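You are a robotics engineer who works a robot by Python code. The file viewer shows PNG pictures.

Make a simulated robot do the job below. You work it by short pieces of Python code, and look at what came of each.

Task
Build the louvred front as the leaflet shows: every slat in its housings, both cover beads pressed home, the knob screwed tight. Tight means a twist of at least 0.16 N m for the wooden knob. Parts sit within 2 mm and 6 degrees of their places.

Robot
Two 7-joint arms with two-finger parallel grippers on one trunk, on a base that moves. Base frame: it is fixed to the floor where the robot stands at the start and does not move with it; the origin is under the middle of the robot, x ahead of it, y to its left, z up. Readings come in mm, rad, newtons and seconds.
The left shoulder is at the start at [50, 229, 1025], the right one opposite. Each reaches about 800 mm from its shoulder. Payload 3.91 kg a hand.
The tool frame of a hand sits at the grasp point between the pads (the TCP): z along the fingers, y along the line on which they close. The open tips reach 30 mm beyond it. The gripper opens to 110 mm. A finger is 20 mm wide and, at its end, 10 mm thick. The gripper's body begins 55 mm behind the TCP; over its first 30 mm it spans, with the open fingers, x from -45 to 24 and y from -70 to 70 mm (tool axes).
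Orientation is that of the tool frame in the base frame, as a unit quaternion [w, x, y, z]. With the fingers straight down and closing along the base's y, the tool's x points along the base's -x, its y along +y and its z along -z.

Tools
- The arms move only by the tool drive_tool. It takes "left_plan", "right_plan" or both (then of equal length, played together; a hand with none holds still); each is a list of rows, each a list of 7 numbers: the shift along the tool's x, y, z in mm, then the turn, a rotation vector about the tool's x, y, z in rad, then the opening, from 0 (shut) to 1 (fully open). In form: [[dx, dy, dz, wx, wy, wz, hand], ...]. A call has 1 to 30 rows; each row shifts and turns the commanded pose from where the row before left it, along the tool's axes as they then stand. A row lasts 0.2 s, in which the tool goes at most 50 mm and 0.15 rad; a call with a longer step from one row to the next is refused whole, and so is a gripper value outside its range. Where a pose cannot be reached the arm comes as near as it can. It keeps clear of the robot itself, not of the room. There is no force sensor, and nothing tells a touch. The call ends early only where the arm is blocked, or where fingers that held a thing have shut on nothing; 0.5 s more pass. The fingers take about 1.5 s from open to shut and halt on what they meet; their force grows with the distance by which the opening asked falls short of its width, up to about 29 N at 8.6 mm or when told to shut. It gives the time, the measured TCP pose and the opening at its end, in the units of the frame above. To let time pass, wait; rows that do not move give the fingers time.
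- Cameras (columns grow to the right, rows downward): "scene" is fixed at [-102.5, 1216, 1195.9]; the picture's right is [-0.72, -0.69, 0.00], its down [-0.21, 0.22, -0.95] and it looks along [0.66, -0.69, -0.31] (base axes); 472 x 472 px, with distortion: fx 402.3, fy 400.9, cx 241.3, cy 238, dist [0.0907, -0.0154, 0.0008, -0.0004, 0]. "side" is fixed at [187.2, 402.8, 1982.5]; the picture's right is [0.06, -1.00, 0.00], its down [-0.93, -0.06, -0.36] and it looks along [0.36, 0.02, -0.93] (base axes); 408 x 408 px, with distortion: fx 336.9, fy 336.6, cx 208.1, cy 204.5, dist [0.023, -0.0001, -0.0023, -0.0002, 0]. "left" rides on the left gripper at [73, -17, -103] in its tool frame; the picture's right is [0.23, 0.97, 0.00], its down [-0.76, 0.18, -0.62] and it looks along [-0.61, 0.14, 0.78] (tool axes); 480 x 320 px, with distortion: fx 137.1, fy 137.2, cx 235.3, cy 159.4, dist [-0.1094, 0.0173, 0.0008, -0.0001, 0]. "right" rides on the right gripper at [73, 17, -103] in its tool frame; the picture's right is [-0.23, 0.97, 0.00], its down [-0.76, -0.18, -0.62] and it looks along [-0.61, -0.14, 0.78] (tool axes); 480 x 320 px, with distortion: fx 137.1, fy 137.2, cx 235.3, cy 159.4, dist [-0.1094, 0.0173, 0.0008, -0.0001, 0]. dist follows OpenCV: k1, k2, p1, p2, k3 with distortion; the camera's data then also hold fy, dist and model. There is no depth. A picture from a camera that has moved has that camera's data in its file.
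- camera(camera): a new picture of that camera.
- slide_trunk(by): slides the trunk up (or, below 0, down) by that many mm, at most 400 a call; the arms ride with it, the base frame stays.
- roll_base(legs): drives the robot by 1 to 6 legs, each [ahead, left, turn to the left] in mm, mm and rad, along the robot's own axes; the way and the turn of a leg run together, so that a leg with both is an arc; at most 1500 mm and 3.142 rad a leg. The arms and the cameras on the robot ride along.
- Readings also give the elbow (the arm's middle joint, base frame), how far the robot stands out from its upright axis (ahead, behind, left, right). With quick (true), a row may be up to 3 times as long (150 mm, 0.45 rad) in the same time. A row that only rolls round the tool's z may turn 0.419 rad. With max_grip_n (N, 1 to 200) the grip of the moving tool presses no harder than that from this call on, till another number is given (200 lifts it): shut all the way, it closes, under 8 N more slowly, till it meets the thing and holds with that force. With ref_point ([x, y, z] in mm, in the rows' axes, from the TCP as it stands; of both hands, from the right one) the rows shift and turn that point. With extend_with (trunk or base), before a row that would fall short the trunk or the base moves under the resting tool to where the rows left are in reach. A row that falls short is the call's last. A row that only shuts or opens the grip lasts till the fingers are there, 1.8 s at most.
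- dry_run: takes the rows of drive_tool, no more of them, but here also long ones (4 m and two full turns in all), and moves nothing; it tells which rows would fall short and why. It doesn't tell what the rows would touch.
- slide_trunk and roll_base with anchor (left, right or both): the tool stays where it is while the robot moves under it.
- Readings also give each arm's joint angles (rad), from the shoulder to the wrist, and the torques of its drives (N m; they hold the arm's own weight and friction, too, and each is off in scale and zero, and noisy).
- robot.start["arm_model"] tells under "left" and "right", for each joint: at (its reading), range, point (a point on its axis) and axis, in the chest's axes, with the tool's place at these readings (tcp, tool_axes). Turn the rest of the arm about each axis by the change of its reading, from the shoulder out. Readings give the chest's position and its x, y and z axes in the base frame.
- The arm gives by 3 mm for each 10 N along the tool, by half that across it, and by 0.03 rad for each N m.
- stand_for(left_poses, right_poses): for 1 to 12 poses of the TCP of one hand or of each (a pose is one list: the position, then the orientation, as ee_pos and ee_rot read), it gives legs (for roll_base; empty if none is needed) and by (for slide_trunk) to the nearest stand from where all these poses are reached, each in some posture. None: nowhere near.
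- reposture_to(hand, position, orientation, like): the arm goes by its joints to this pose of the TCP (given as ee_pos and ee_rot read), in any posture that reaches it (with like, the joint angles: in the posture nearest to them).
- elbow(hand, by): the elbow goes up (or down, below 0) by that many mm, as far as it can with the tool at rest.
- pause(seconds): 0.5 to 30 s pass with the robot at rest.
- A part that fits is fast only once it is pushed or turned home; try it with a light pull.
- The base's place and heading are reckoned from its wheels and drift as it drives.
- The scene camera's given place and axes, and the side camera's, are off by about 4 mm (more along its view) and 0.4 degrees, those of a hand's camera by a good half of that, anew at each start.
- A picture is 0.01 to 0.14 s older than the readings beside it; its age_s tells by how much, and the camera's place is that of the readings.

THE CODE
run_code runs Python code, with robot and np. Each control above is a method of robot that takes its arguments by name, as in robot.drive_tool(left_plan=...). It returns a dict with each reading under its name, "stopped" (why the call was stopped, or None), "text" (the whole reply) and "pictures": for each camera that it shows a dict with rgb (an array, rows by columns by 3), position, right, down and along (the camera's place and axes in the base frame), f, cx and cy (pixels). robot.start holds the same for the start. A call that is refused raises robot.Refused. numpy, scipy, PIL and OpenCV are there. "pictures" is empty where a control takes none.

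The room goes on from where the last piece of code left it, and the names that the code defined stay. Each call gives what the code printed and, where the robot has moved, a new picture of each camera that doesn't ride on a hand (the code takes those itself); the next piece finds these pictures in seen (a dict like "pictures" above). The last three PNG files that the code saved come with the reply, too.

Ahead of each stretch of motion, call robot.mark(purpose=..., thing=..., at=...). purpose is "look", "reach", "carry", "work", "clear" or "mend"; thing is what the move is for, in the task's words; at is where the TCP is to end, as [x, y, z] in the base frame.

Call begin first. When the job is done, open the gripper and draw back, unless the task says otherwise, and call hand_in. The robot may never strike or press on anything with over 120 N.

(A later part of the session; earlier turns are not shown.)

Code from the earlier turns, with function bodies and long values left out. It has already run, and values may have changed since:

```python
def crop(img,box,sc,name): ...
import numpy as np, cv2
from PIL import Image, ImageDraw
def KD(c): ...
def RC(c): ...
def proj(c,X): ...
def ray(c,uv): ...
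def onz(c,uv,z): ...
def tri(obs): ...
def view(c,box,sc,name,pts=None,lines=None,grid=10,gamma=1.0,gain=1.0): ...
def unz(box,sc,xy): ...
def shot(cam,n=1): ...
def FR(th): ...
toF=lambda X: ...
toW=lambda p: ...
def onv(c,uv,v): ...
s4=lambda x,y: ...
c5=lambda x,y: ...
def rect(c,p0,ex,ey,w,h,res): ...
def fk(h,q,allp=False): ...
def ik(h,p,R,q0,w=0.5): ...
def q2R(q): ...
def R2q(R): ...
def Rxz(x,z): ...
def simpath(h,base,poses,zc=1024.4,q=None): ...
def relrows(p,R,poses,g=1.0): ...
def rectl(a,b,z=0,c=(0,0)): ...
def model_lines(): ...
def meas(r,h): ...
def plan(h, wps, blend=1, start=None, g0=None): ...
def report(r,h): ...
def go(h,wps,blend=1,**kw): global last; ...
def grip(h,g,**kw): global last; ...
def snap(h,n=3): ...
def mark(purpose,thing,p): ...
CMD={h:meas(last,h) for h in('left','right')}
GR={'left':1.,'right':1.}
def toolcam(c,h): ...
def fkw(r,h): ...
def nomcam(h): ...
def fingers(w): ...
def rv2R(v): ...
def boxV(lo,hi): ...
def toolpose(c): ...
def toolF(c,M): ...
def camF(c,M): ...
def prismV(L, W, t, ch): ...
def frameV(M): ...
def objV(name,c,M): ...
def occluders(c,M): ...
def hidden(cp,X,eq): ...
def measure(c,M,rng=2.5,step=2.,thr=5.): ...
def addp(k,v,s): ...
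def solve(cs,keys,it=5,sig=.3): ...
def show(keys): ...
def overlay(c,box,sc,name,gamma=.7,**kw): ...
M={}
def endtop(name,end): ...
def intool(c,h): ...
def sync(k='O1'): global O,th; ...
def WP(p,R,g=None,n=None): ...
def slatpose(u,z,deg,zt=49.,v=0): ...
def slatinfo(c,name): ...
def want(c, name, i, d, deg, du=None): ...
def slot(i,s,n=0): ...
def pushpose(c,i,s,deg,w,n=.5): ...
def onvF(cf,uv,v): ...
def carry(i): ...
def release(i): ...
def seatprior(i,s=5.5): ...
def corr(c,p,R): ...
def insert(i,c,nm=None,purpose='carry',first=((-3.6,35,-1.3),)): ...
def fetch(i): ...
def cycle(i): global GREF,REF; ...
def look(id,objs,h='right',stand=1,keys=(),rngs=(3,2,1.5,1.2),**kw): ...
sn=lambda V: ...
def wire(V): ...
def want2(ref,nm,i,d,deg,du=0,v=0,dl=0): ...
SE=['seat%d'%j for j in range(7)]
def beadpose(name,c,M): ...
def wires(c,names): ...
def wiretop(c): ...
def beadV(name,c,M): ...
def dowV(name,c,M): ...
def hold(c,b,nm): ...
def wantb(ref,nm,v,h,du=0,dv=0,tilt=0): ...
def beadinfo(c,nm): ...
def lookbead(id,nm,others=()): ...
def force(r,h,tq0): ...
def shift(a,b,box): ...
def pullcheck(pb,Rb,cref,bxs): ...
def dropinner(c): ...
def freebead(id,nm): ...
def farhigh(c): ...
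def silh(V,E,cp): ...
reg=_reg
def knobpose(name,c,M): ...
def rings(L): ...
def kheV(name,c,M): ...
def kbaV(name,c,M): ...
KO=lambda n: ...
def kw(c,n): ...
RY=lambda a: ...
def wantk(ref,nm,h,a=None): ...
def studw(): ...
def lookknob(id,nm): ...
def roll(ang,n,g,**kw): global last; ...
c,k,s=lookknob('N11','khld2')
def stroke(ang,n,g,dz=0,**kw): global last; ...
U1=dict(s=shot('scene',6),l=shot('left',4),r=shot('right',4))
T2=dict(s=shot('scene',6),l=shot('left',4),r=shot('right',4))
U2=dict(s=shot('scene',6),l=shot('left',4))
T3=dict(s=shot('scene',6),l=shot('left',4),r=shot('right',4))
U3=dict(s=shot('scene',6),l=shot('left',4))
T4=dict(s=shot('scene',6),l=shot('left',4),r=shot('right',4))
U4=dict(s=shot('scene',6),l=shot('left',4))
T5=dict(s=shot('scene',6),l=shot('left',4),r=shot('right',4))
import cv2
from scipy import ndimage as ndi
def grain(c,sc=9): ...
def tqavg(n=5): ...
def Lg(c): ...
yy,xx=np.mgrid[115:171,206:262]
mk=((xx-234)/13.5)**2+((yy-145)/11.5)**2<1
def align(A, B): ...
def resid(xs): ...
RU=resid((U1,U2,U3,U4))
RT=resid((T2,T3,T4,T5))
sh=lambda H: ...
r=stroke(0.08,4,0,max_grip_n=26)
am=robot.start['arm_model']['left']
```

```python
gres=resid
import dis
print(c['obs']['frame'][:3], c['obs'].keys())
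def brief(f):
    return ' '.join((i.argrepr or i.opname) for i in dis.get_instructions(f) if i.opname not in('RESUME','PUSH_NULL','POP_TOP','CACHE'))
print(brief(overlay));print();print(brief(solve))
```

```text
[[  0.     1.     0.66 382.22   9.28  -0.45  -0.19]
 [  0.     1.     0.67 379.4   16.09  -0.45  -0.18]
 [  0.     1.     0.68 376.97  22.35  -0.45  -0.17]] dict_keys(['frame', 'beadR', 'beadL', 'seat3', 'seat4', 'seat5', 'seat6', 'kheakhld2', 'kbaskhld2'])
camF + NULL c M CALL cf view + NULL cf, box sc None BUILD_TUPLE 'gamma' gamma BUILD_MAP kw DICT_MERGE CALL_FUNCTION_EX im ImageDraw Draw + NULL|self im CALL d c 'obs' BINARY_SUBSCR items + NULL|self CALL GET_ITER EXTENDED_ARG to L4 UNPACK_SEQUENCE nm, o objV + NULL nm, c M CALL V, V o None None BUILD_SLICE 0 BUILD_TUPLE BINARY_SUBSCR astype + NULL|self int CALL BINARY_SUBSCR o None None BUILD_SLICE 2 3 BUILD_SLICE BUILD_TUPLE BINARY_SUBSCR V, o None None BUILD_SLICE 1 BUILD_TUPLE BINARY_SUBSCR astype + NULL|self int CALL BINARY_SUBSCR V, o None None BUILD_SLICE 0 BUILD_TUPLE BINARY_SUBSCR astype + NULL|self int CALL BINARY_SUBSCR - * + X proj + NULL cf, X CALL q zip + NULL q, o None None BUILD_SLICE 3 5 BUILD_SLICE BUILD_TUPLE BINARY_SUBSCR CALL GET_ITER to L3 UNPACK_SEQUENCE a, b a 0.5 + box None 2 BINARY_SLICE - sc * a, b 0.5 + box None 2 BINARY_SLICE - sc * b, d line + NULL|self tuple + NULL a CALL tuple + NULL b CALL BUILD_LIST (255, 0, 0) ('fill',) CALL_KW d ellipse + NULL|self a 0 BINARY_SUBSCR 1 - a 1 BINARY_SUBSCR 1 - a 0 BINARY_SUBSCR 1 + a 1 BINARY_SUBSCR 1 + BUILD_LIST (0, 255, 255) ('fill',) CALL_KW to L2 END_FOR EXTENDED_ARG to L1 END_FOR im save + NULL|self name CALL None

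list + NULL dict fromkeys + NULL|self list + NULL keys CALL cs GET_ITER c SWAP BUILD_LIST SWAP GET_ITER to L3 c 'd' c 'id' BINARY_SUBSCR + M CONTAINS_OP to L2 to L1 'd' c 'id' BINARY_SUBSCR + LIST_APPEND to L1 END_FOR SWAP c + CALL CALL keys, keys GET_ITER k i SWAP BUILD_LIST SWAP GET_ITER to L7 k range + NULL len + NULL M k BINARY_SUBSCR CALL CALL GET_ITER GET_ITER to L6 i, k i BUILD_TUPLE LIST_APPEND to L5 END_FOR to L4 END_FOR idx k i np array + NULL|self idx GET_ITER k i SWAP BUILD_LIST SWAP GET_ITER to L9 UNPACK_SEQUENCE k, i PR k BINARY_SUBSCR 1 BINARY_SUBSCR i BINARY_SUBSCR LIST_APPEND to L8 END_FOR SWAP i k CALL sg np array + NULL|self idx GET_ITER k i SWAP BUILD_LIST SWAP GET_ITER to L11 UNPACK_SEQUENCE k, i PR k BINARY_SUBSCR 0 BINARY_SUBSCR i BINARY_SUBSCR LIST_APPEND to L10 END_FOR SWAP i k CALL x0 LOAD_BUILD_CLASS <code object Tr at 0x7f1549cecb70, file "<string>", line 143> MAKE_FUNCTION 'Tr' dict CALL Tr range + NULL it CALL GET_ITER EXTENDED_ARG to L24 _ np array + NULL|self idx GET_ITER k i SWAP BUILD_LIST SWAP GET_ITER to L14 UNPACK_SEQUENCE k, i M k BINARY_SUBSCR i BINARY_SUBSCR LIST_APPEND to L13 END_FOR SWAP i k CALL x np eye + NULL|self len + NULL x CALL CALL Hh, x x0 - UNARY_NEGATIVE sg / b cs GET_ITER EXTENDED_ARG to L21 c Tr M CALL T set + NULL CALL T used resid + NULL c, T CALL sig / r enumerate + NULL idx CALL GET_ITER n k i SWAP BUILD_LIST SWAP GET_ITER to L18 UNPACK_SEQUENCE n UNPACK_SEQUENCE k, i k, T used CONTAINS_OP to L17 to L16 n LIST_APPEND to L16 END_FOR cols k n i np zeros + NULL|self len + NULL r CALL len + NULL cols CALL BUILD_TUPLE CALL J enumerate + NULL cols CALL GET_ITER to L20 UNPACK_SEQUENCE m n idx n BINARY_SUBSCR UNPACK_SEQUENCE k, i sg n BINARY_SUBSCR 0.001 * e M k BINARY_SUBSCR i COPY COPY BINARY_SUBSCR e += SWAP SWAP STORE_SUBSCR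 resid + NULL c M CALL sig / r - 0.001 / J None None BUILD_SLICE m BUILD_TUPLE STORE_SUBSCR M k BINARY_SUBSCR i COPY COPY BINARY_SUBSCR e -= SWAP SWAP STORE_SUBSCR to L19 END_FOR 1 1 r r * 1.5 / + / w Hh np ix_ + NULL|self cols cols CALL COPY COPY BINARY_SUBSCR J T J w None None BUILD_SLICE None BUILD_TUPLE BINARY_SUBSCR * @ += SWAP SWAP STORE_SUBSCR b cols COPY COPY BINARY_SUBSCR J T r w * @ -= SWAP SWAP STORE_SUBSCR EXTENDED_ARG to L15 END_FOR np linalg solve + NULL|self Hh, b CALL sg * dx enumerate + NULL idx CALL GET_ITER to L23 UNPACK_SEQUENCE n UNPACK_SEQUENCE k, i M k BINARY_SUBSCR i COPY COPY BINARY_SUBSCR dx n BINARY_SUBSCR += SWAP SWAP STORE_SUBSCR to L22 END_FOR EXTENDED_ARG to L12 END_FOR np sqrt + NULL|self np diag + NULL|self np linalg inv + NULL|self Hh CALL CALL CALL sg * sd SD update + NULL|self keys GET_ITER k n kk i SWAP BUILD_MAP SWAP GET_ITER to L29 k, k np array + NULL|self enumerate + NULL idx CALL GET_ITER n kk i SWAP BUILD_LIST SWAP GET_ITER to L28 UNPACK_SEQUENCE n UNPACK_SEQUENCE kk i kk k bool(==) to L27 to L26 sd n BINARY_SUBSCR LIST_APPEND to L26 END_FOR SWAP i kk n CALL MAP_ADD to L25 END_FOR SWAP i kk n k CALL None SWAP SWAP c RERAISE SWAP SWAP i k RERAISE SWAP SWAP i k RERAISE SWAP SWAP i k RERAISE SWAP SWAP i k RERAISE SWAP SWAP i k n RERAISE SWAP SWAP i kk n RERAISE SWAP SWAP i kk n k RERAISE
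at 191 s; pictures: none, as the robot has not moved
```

```python
def resid(c,M):
    cf=camF(c,M);out=[np.zeros(0)]
    for nm,o in c['obs'].items():
        if len(o)==0: continue
        V=objV(nm,c,M);i=o[:,0].astype(int);j=o[:,1].astype(int)
        out.append(((proj(cf,V[i]+o[:,2:3]*(V[j]-V[i]))-o[:,3:5])*o[:,5:7]).sum(1))
    return np.concatenate(out)
c,k,s=lookknob('N13','khld2')
T6=dict(s=shot('scene',6),l=shot('left',12))
RT=gres((T2,T3,T4,T5,T6));print(np.corrcoef(RT[3][mk],RT[4][mk])[0,1])
Image.fromarray(np.hstack([sh(x) for x in RT])).save('c.png')
```

```text
knob base off [-1.24 -0.28  0.56] axis [ -22.9    16.09 -999.61] in tool [ 1.11 -0.24 36.39  2.31 33.14  0.  ] true-cmd [-0.18 -1.28  0.82] d [ 0.22 -1.86 -1.31  0.29 -1.6  -2.7 ]
[array([-0.21, -0.04,  0.04]), array([-0.,  0.,  0.]), array([-0.28,  0.07,  0.03]), array([ 0.65,  0.03, -0.01]), array([0.46, 0.09, 0.04])]
0.49209595598836914
at 191 s; pictures: a.png, b.png, c.png
```

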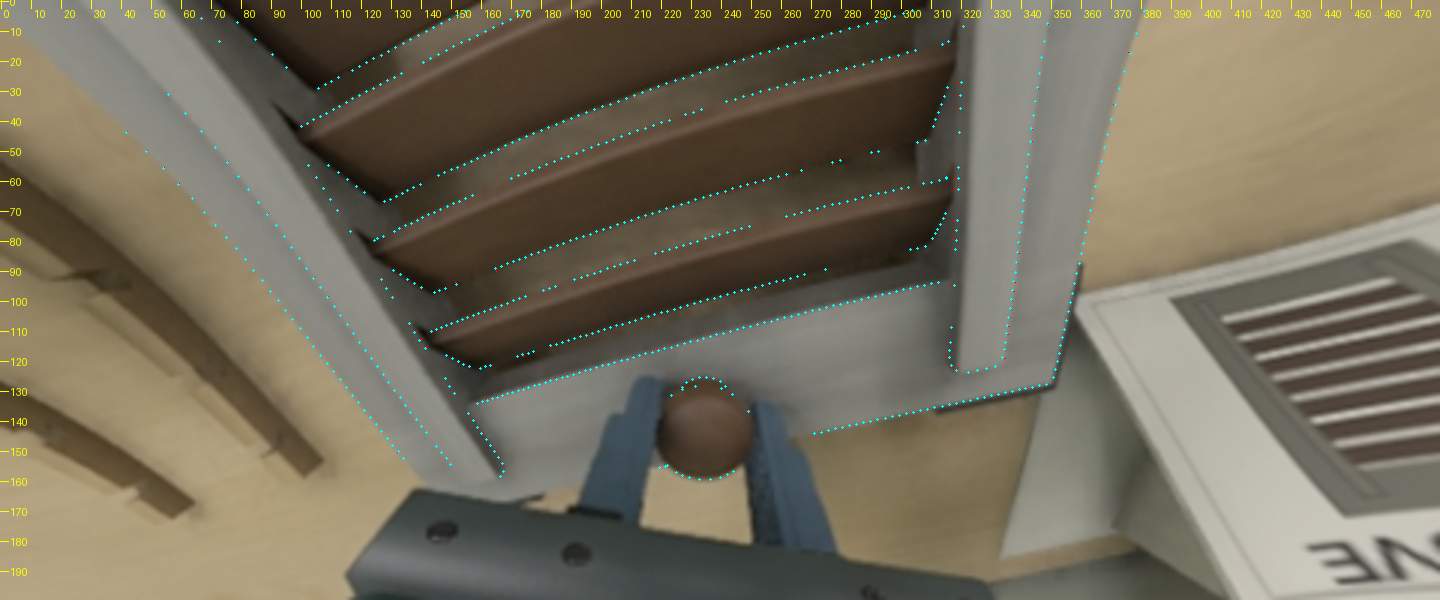

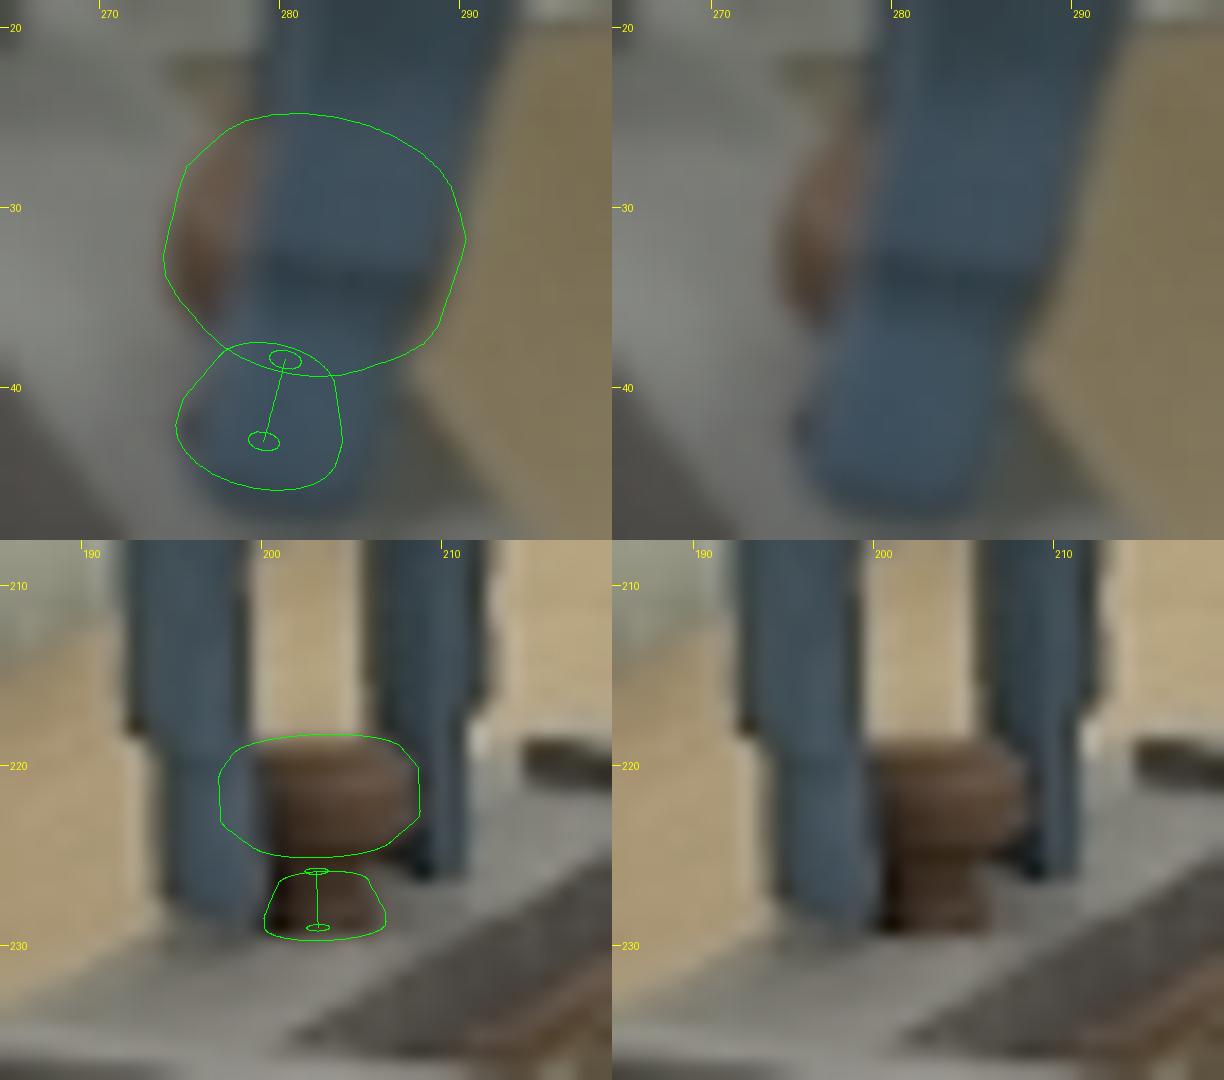

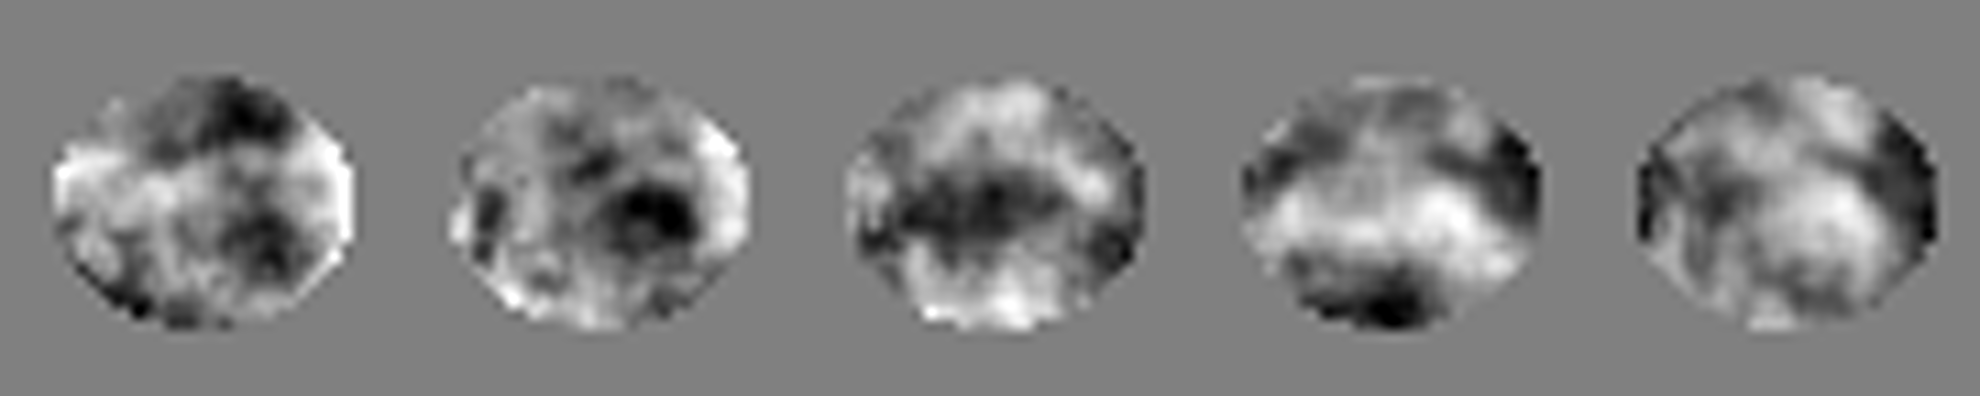

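```python
mark('work','knob',CMD['left'][0])
r=roll(0.07,4,0)
T_=tqavg(2)
```

```text
stopped None t 191.8 F pos [147.98   2.28  37.56] w 32.1 q7 -2.939 tq [17.32, -0.52, 5.1, 0.81, -0.02, 0.0, -0.42] force [ 4.09 -1.02 -1.13] [0.0, -5.934]
j7 [-0.37 -0.33] mean [17.06 -0.29  5.12  1.01 -0.1   0.03 -0.35]
at 193 s; pictures: scene, side
```

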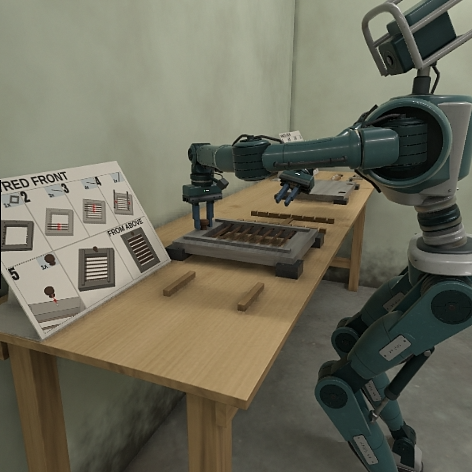

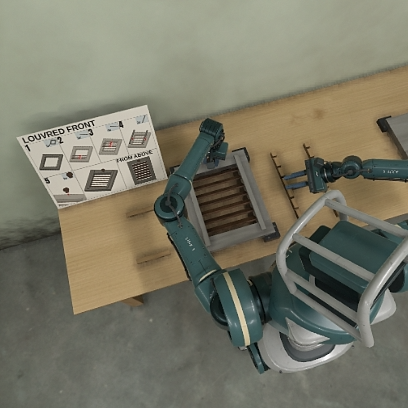

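```python
mark('clear','knob',CMD['left'][0])
r=robot.drive_tool(left_plan=[[0,0,0,0,0,0,.5]],max_grip_n=200);GR['left']=.5;last=r
print(r['left_width'],r['left_joint angles'],r['left_joint torques'])
T_=tqavg(2)
c,k,s=lookknob('N14','khld2')
print(toF(CMD['left'][0]),CMD['left'][1], FR(0) if False else '')
```

```text
55.4 [1.452, 0.286, -1.524, 1.049, -1.679, 1.524, -2.958] [17.45, -0.19, 5.23, 0.83, 0.03, -0.02, -0.07]
j7 [-0.02 -0.04] mean [17.13 -0.18  5.24  0.78  0.02  0.01 -0.03]
knob base off [-1.31 -0.15  0.65] axis [ -25.35   18.28 -999.51] in tool [ 1.48 -0.21 36.26  3.02 36.4   0.  ] true-cmd [ 0.03 -1.41  0.78] d [ 0.12 -2.3  -0.29  1.36 -2.59 -3.29]
[148.05   0.6   36.14] [[-0.98  0.21  0.  ]
 [ 0.21  0.98  0.  ]
 [ 0.    0.   -1.  ]]
at 194 s; pictures: scene, side, a.png, b.png
```

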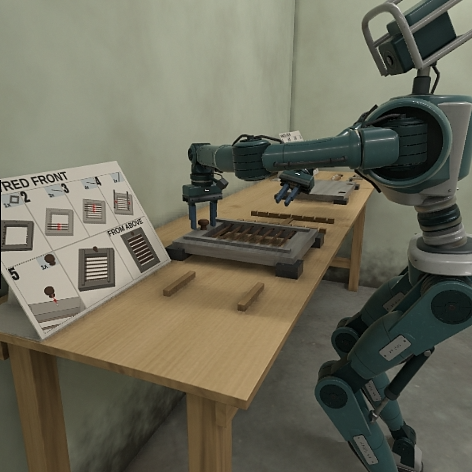

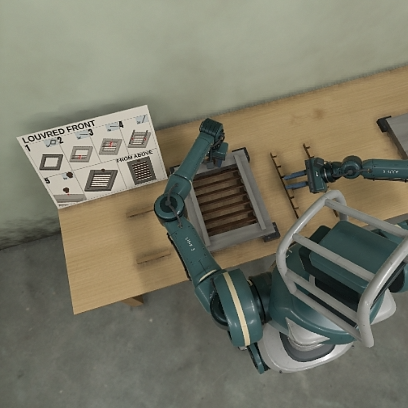

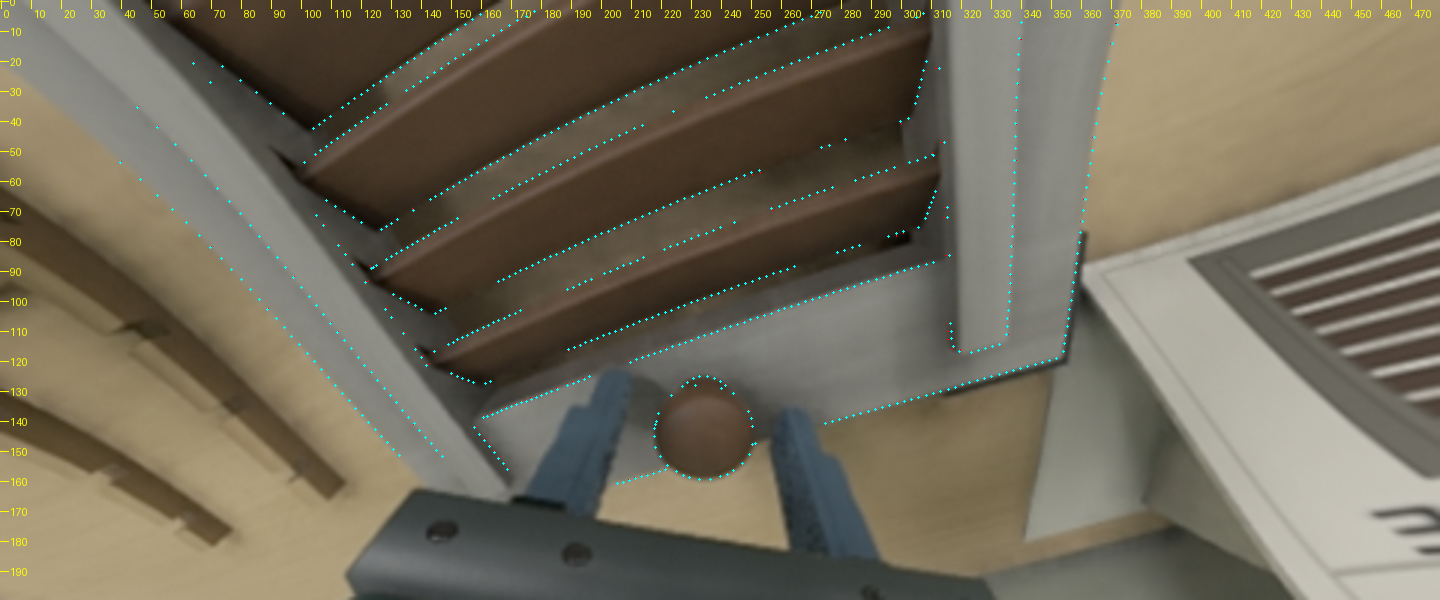

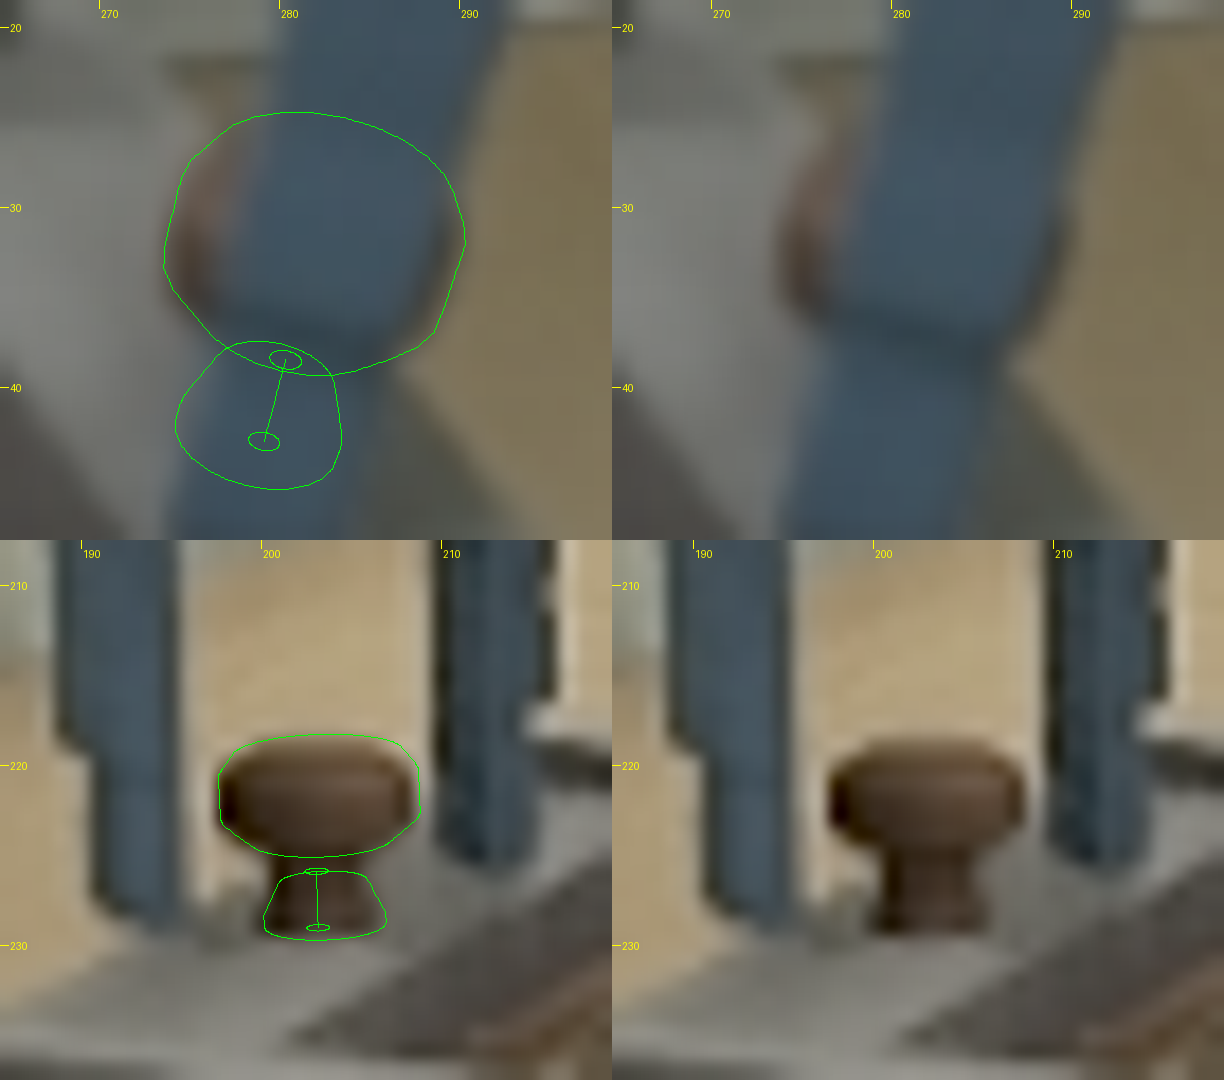

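```python
pe=np.array([-20.,40,190])
wps=[WP(np.array([148.,.6,95]),RY(-.35),.6,3),WP(pe,RY(.25),1.,7)]
mark('clear','knob',toW(pe))
r=go('left',wps,blend=1)
c=snap('left');k=snap('right')
view(c,(90,20,390,260),4,'a.png',gamma=.75);view(k,(100,0,380,180),4,'b.png',gamma=.75)
Image.fromarray(np.hstack([view(shot('scene',4),(160,200,335,285),6,None,gamma=.8),view(shot('side',4),(160,110,330,280),3,None,gamma=.8)])).save('c.png')
```

```text
left t 197.0 F [-20.77  40.37 192.86] err [-0.77  0.37  2.86] mrad [ 1.89 -2.1   1.34] w 109.4 stop None
   q [1.731, 0.705, -1.424, 1.899, -1.374, 1.768, -1.681] tq [12.88, -0.59, 5.57, -1.06, -0.05, 0.05, 0.0] chest [284.9, 123.3, 1124.7]
    ["left joints allow a turn about the tool's z of: [1.222, -4.712]"]
at 197 s; pictures: scene, side, a.png, b.png, c.png
```

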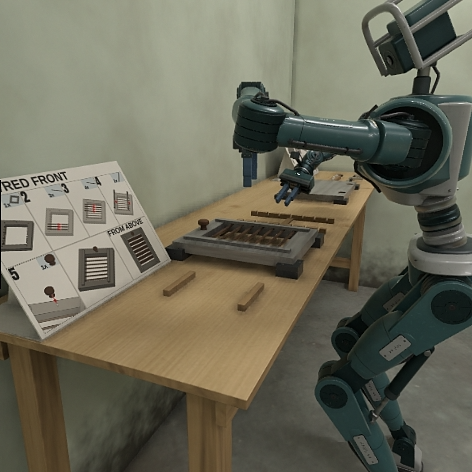

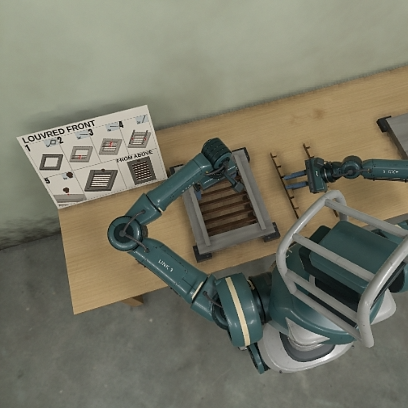

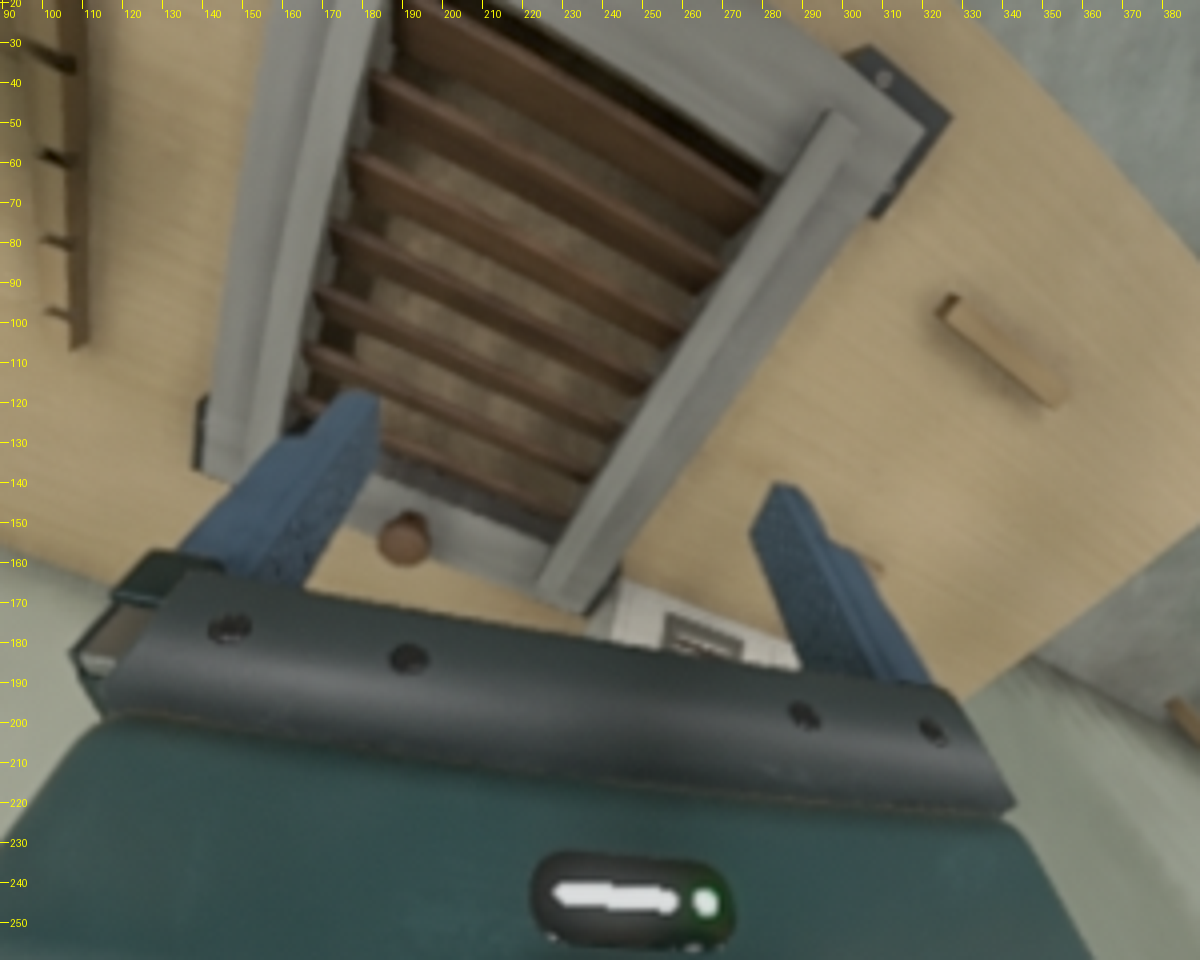

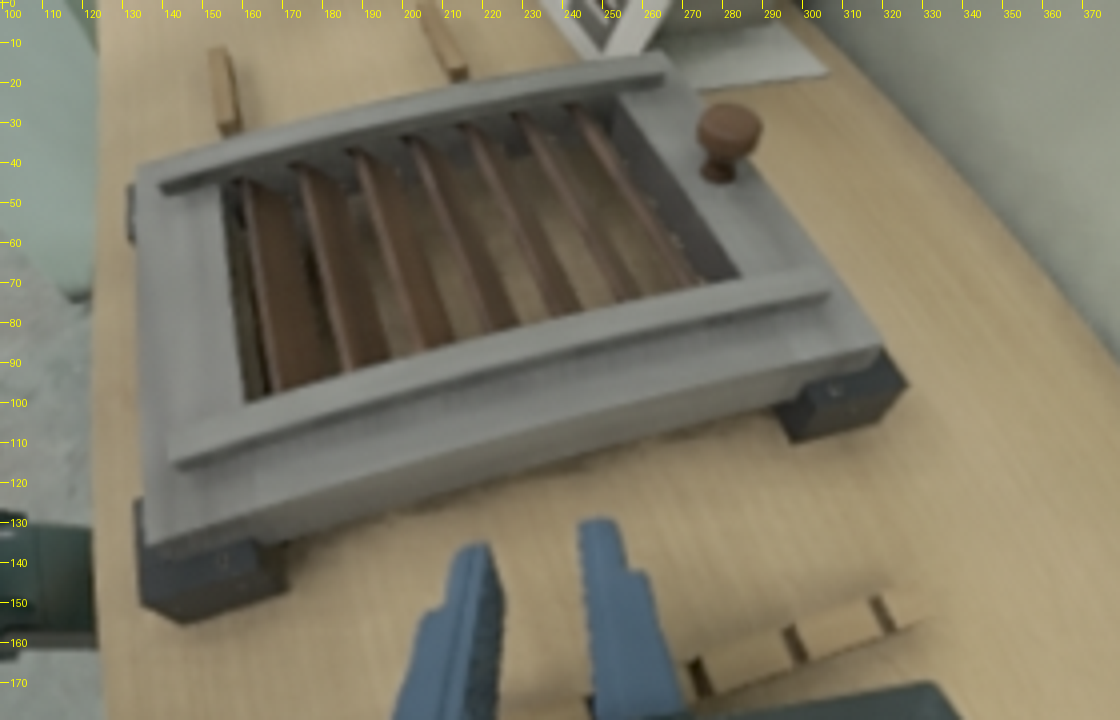

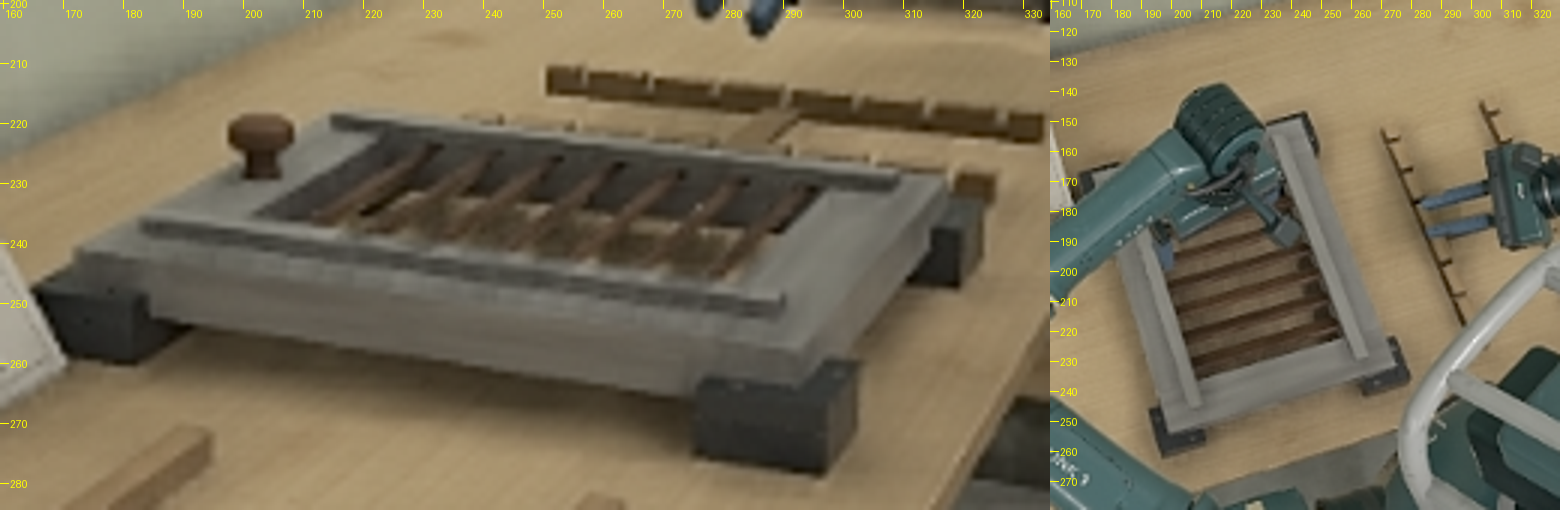

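```python
reg(c,'Z1','left',3,['frame','beadR','beadL']+SE)
reg(k,'Z2','right',2,['frame','beadR','beadL']+SE,tie=c)
for cc in(c,k):
    for rng in(3,2,1.5): measure(cc,M,rng);dropinner(cc);solve([cc],[],3)
    for nm in cc['obs']:
        rr=resid({**cc,'obs':{nm:cc['obs'][nm]}},M)/np.maximum(np.linalg.norm(cc['obs'][nm][:,5:7],axis=1),1e-6);print(cc['id'],nm,len(rr),'rms px',np.sqrt((rr**2).mean()).round(2))
overlay(c,(130,0,340,180),6,'a.png');overlay(k,(120,0,340,160),6,'b.png')
```

```text
Z1 frame 243 rms px 0.31
Z1 beadR 92 rms px 0.63
Z1 beadL 126 rms px 0.42
Z1 seat0 71 rms px 0.23
Z1 seat1 76 rms px 0.35
Z1 seat2 59 rms px 0.33
Z1 seat3 65 rms px 0.24
Z1 seat4 67 rms px 0.22
Z1 seat5 58 rms px 0.25
Z1 seat6 33 rms px 0.94
Z2 frame 294 rms px 0.26
Z2 beadR 146 rms px 0.48
Z2 beadL 76 rms px 0.47
Z2 seat0 53 rms px 0.3
Z2 seat1 54 rms px 0.32
Z2 seat2 43 rms px 0.18
Z2 seat3 48 rms px 0.24
Z2 seat4 48 rms px 0.22
Z2 seat5 54 rms px 0.38
Z2 seat6 45 rms px 0.68
at 197 s; pictures: a.png, b.png
```

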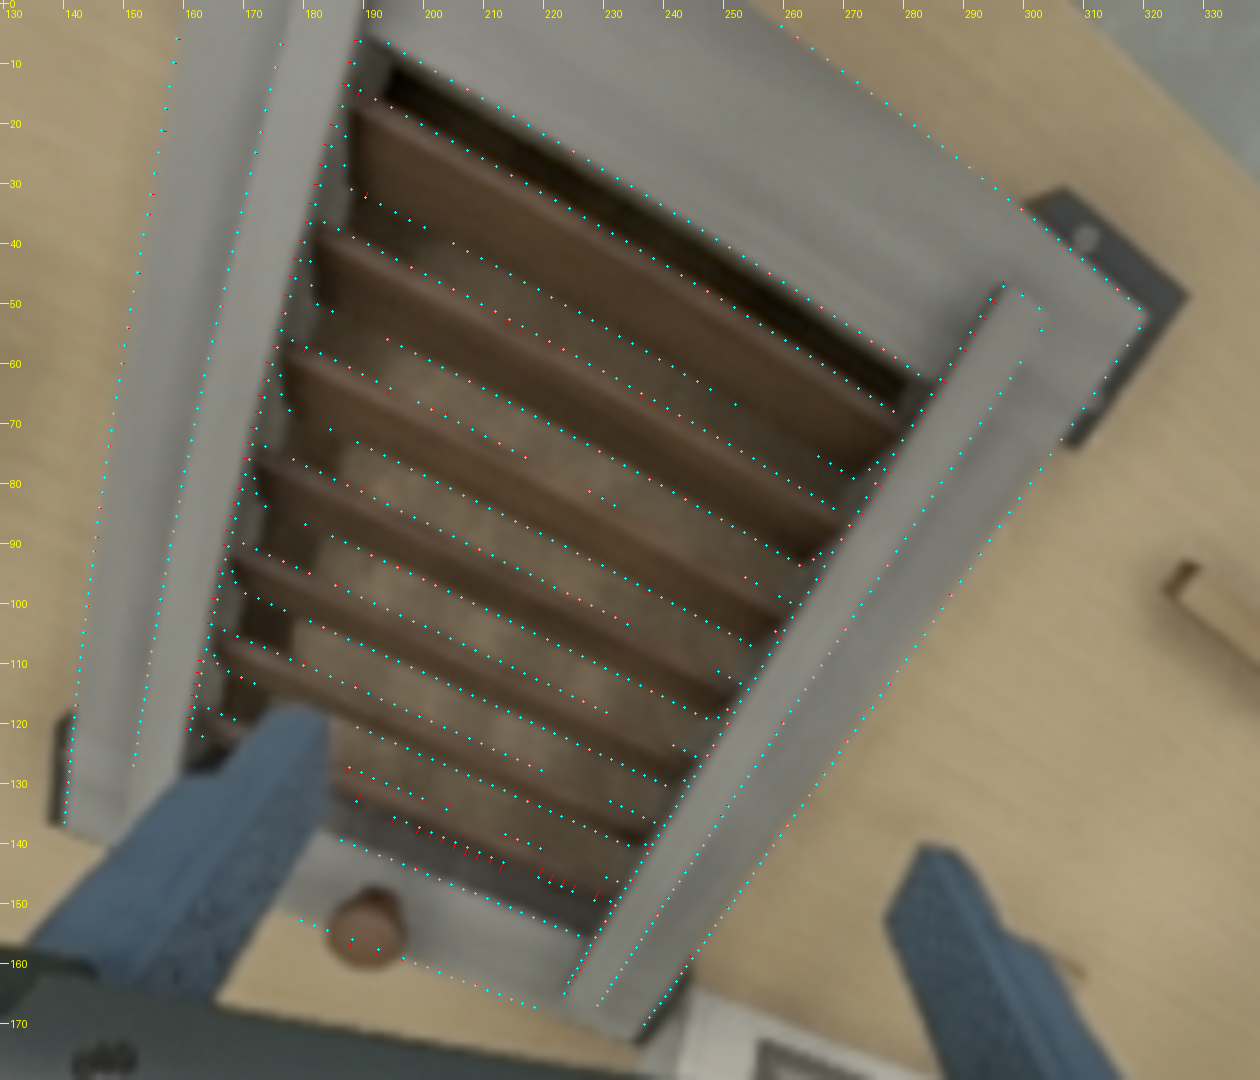

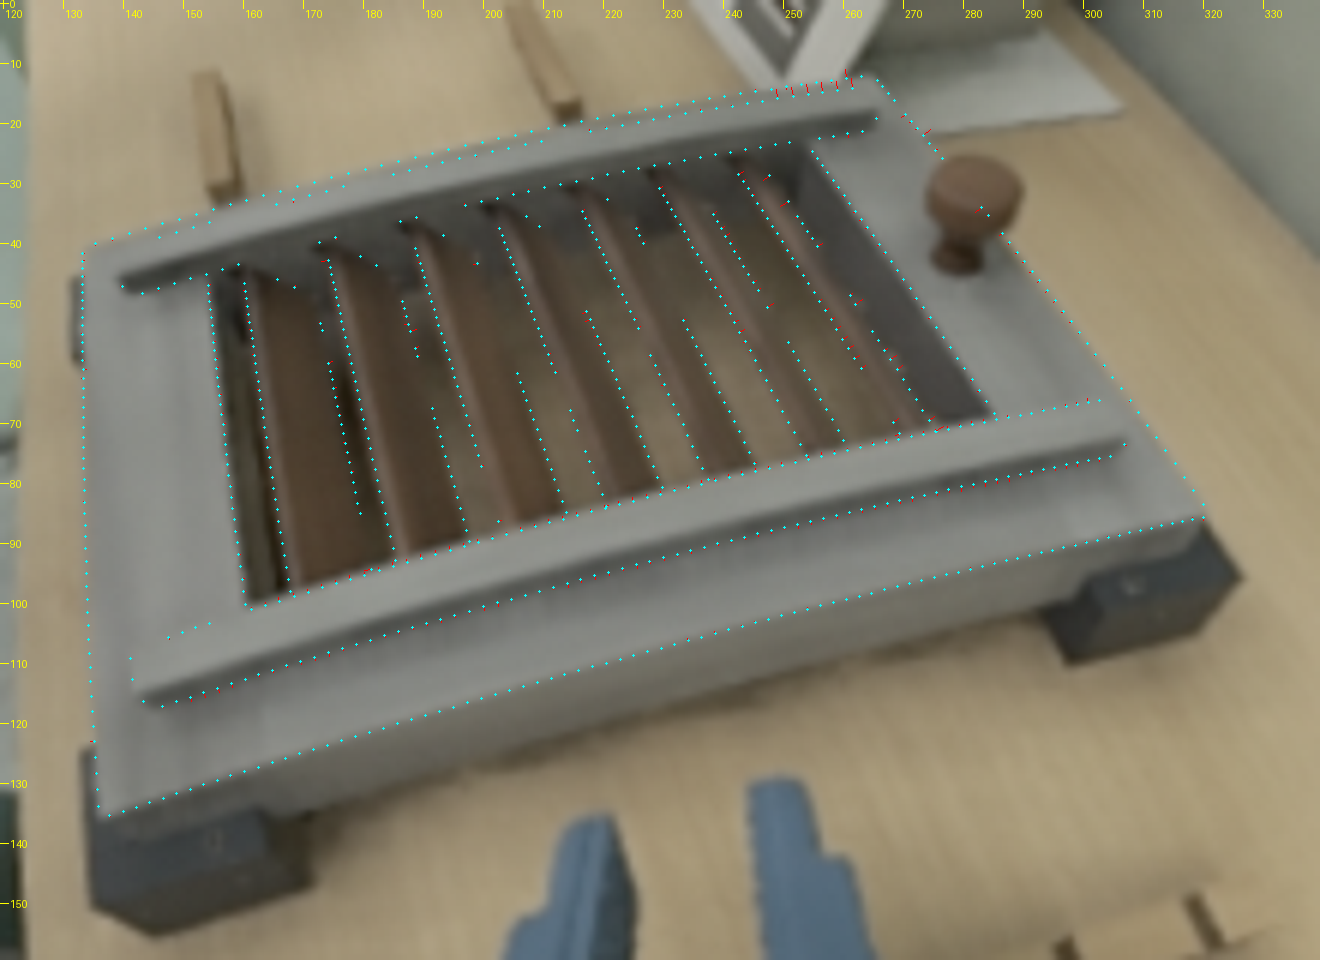

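Request:
hand_in()

```text
Handed in.
```

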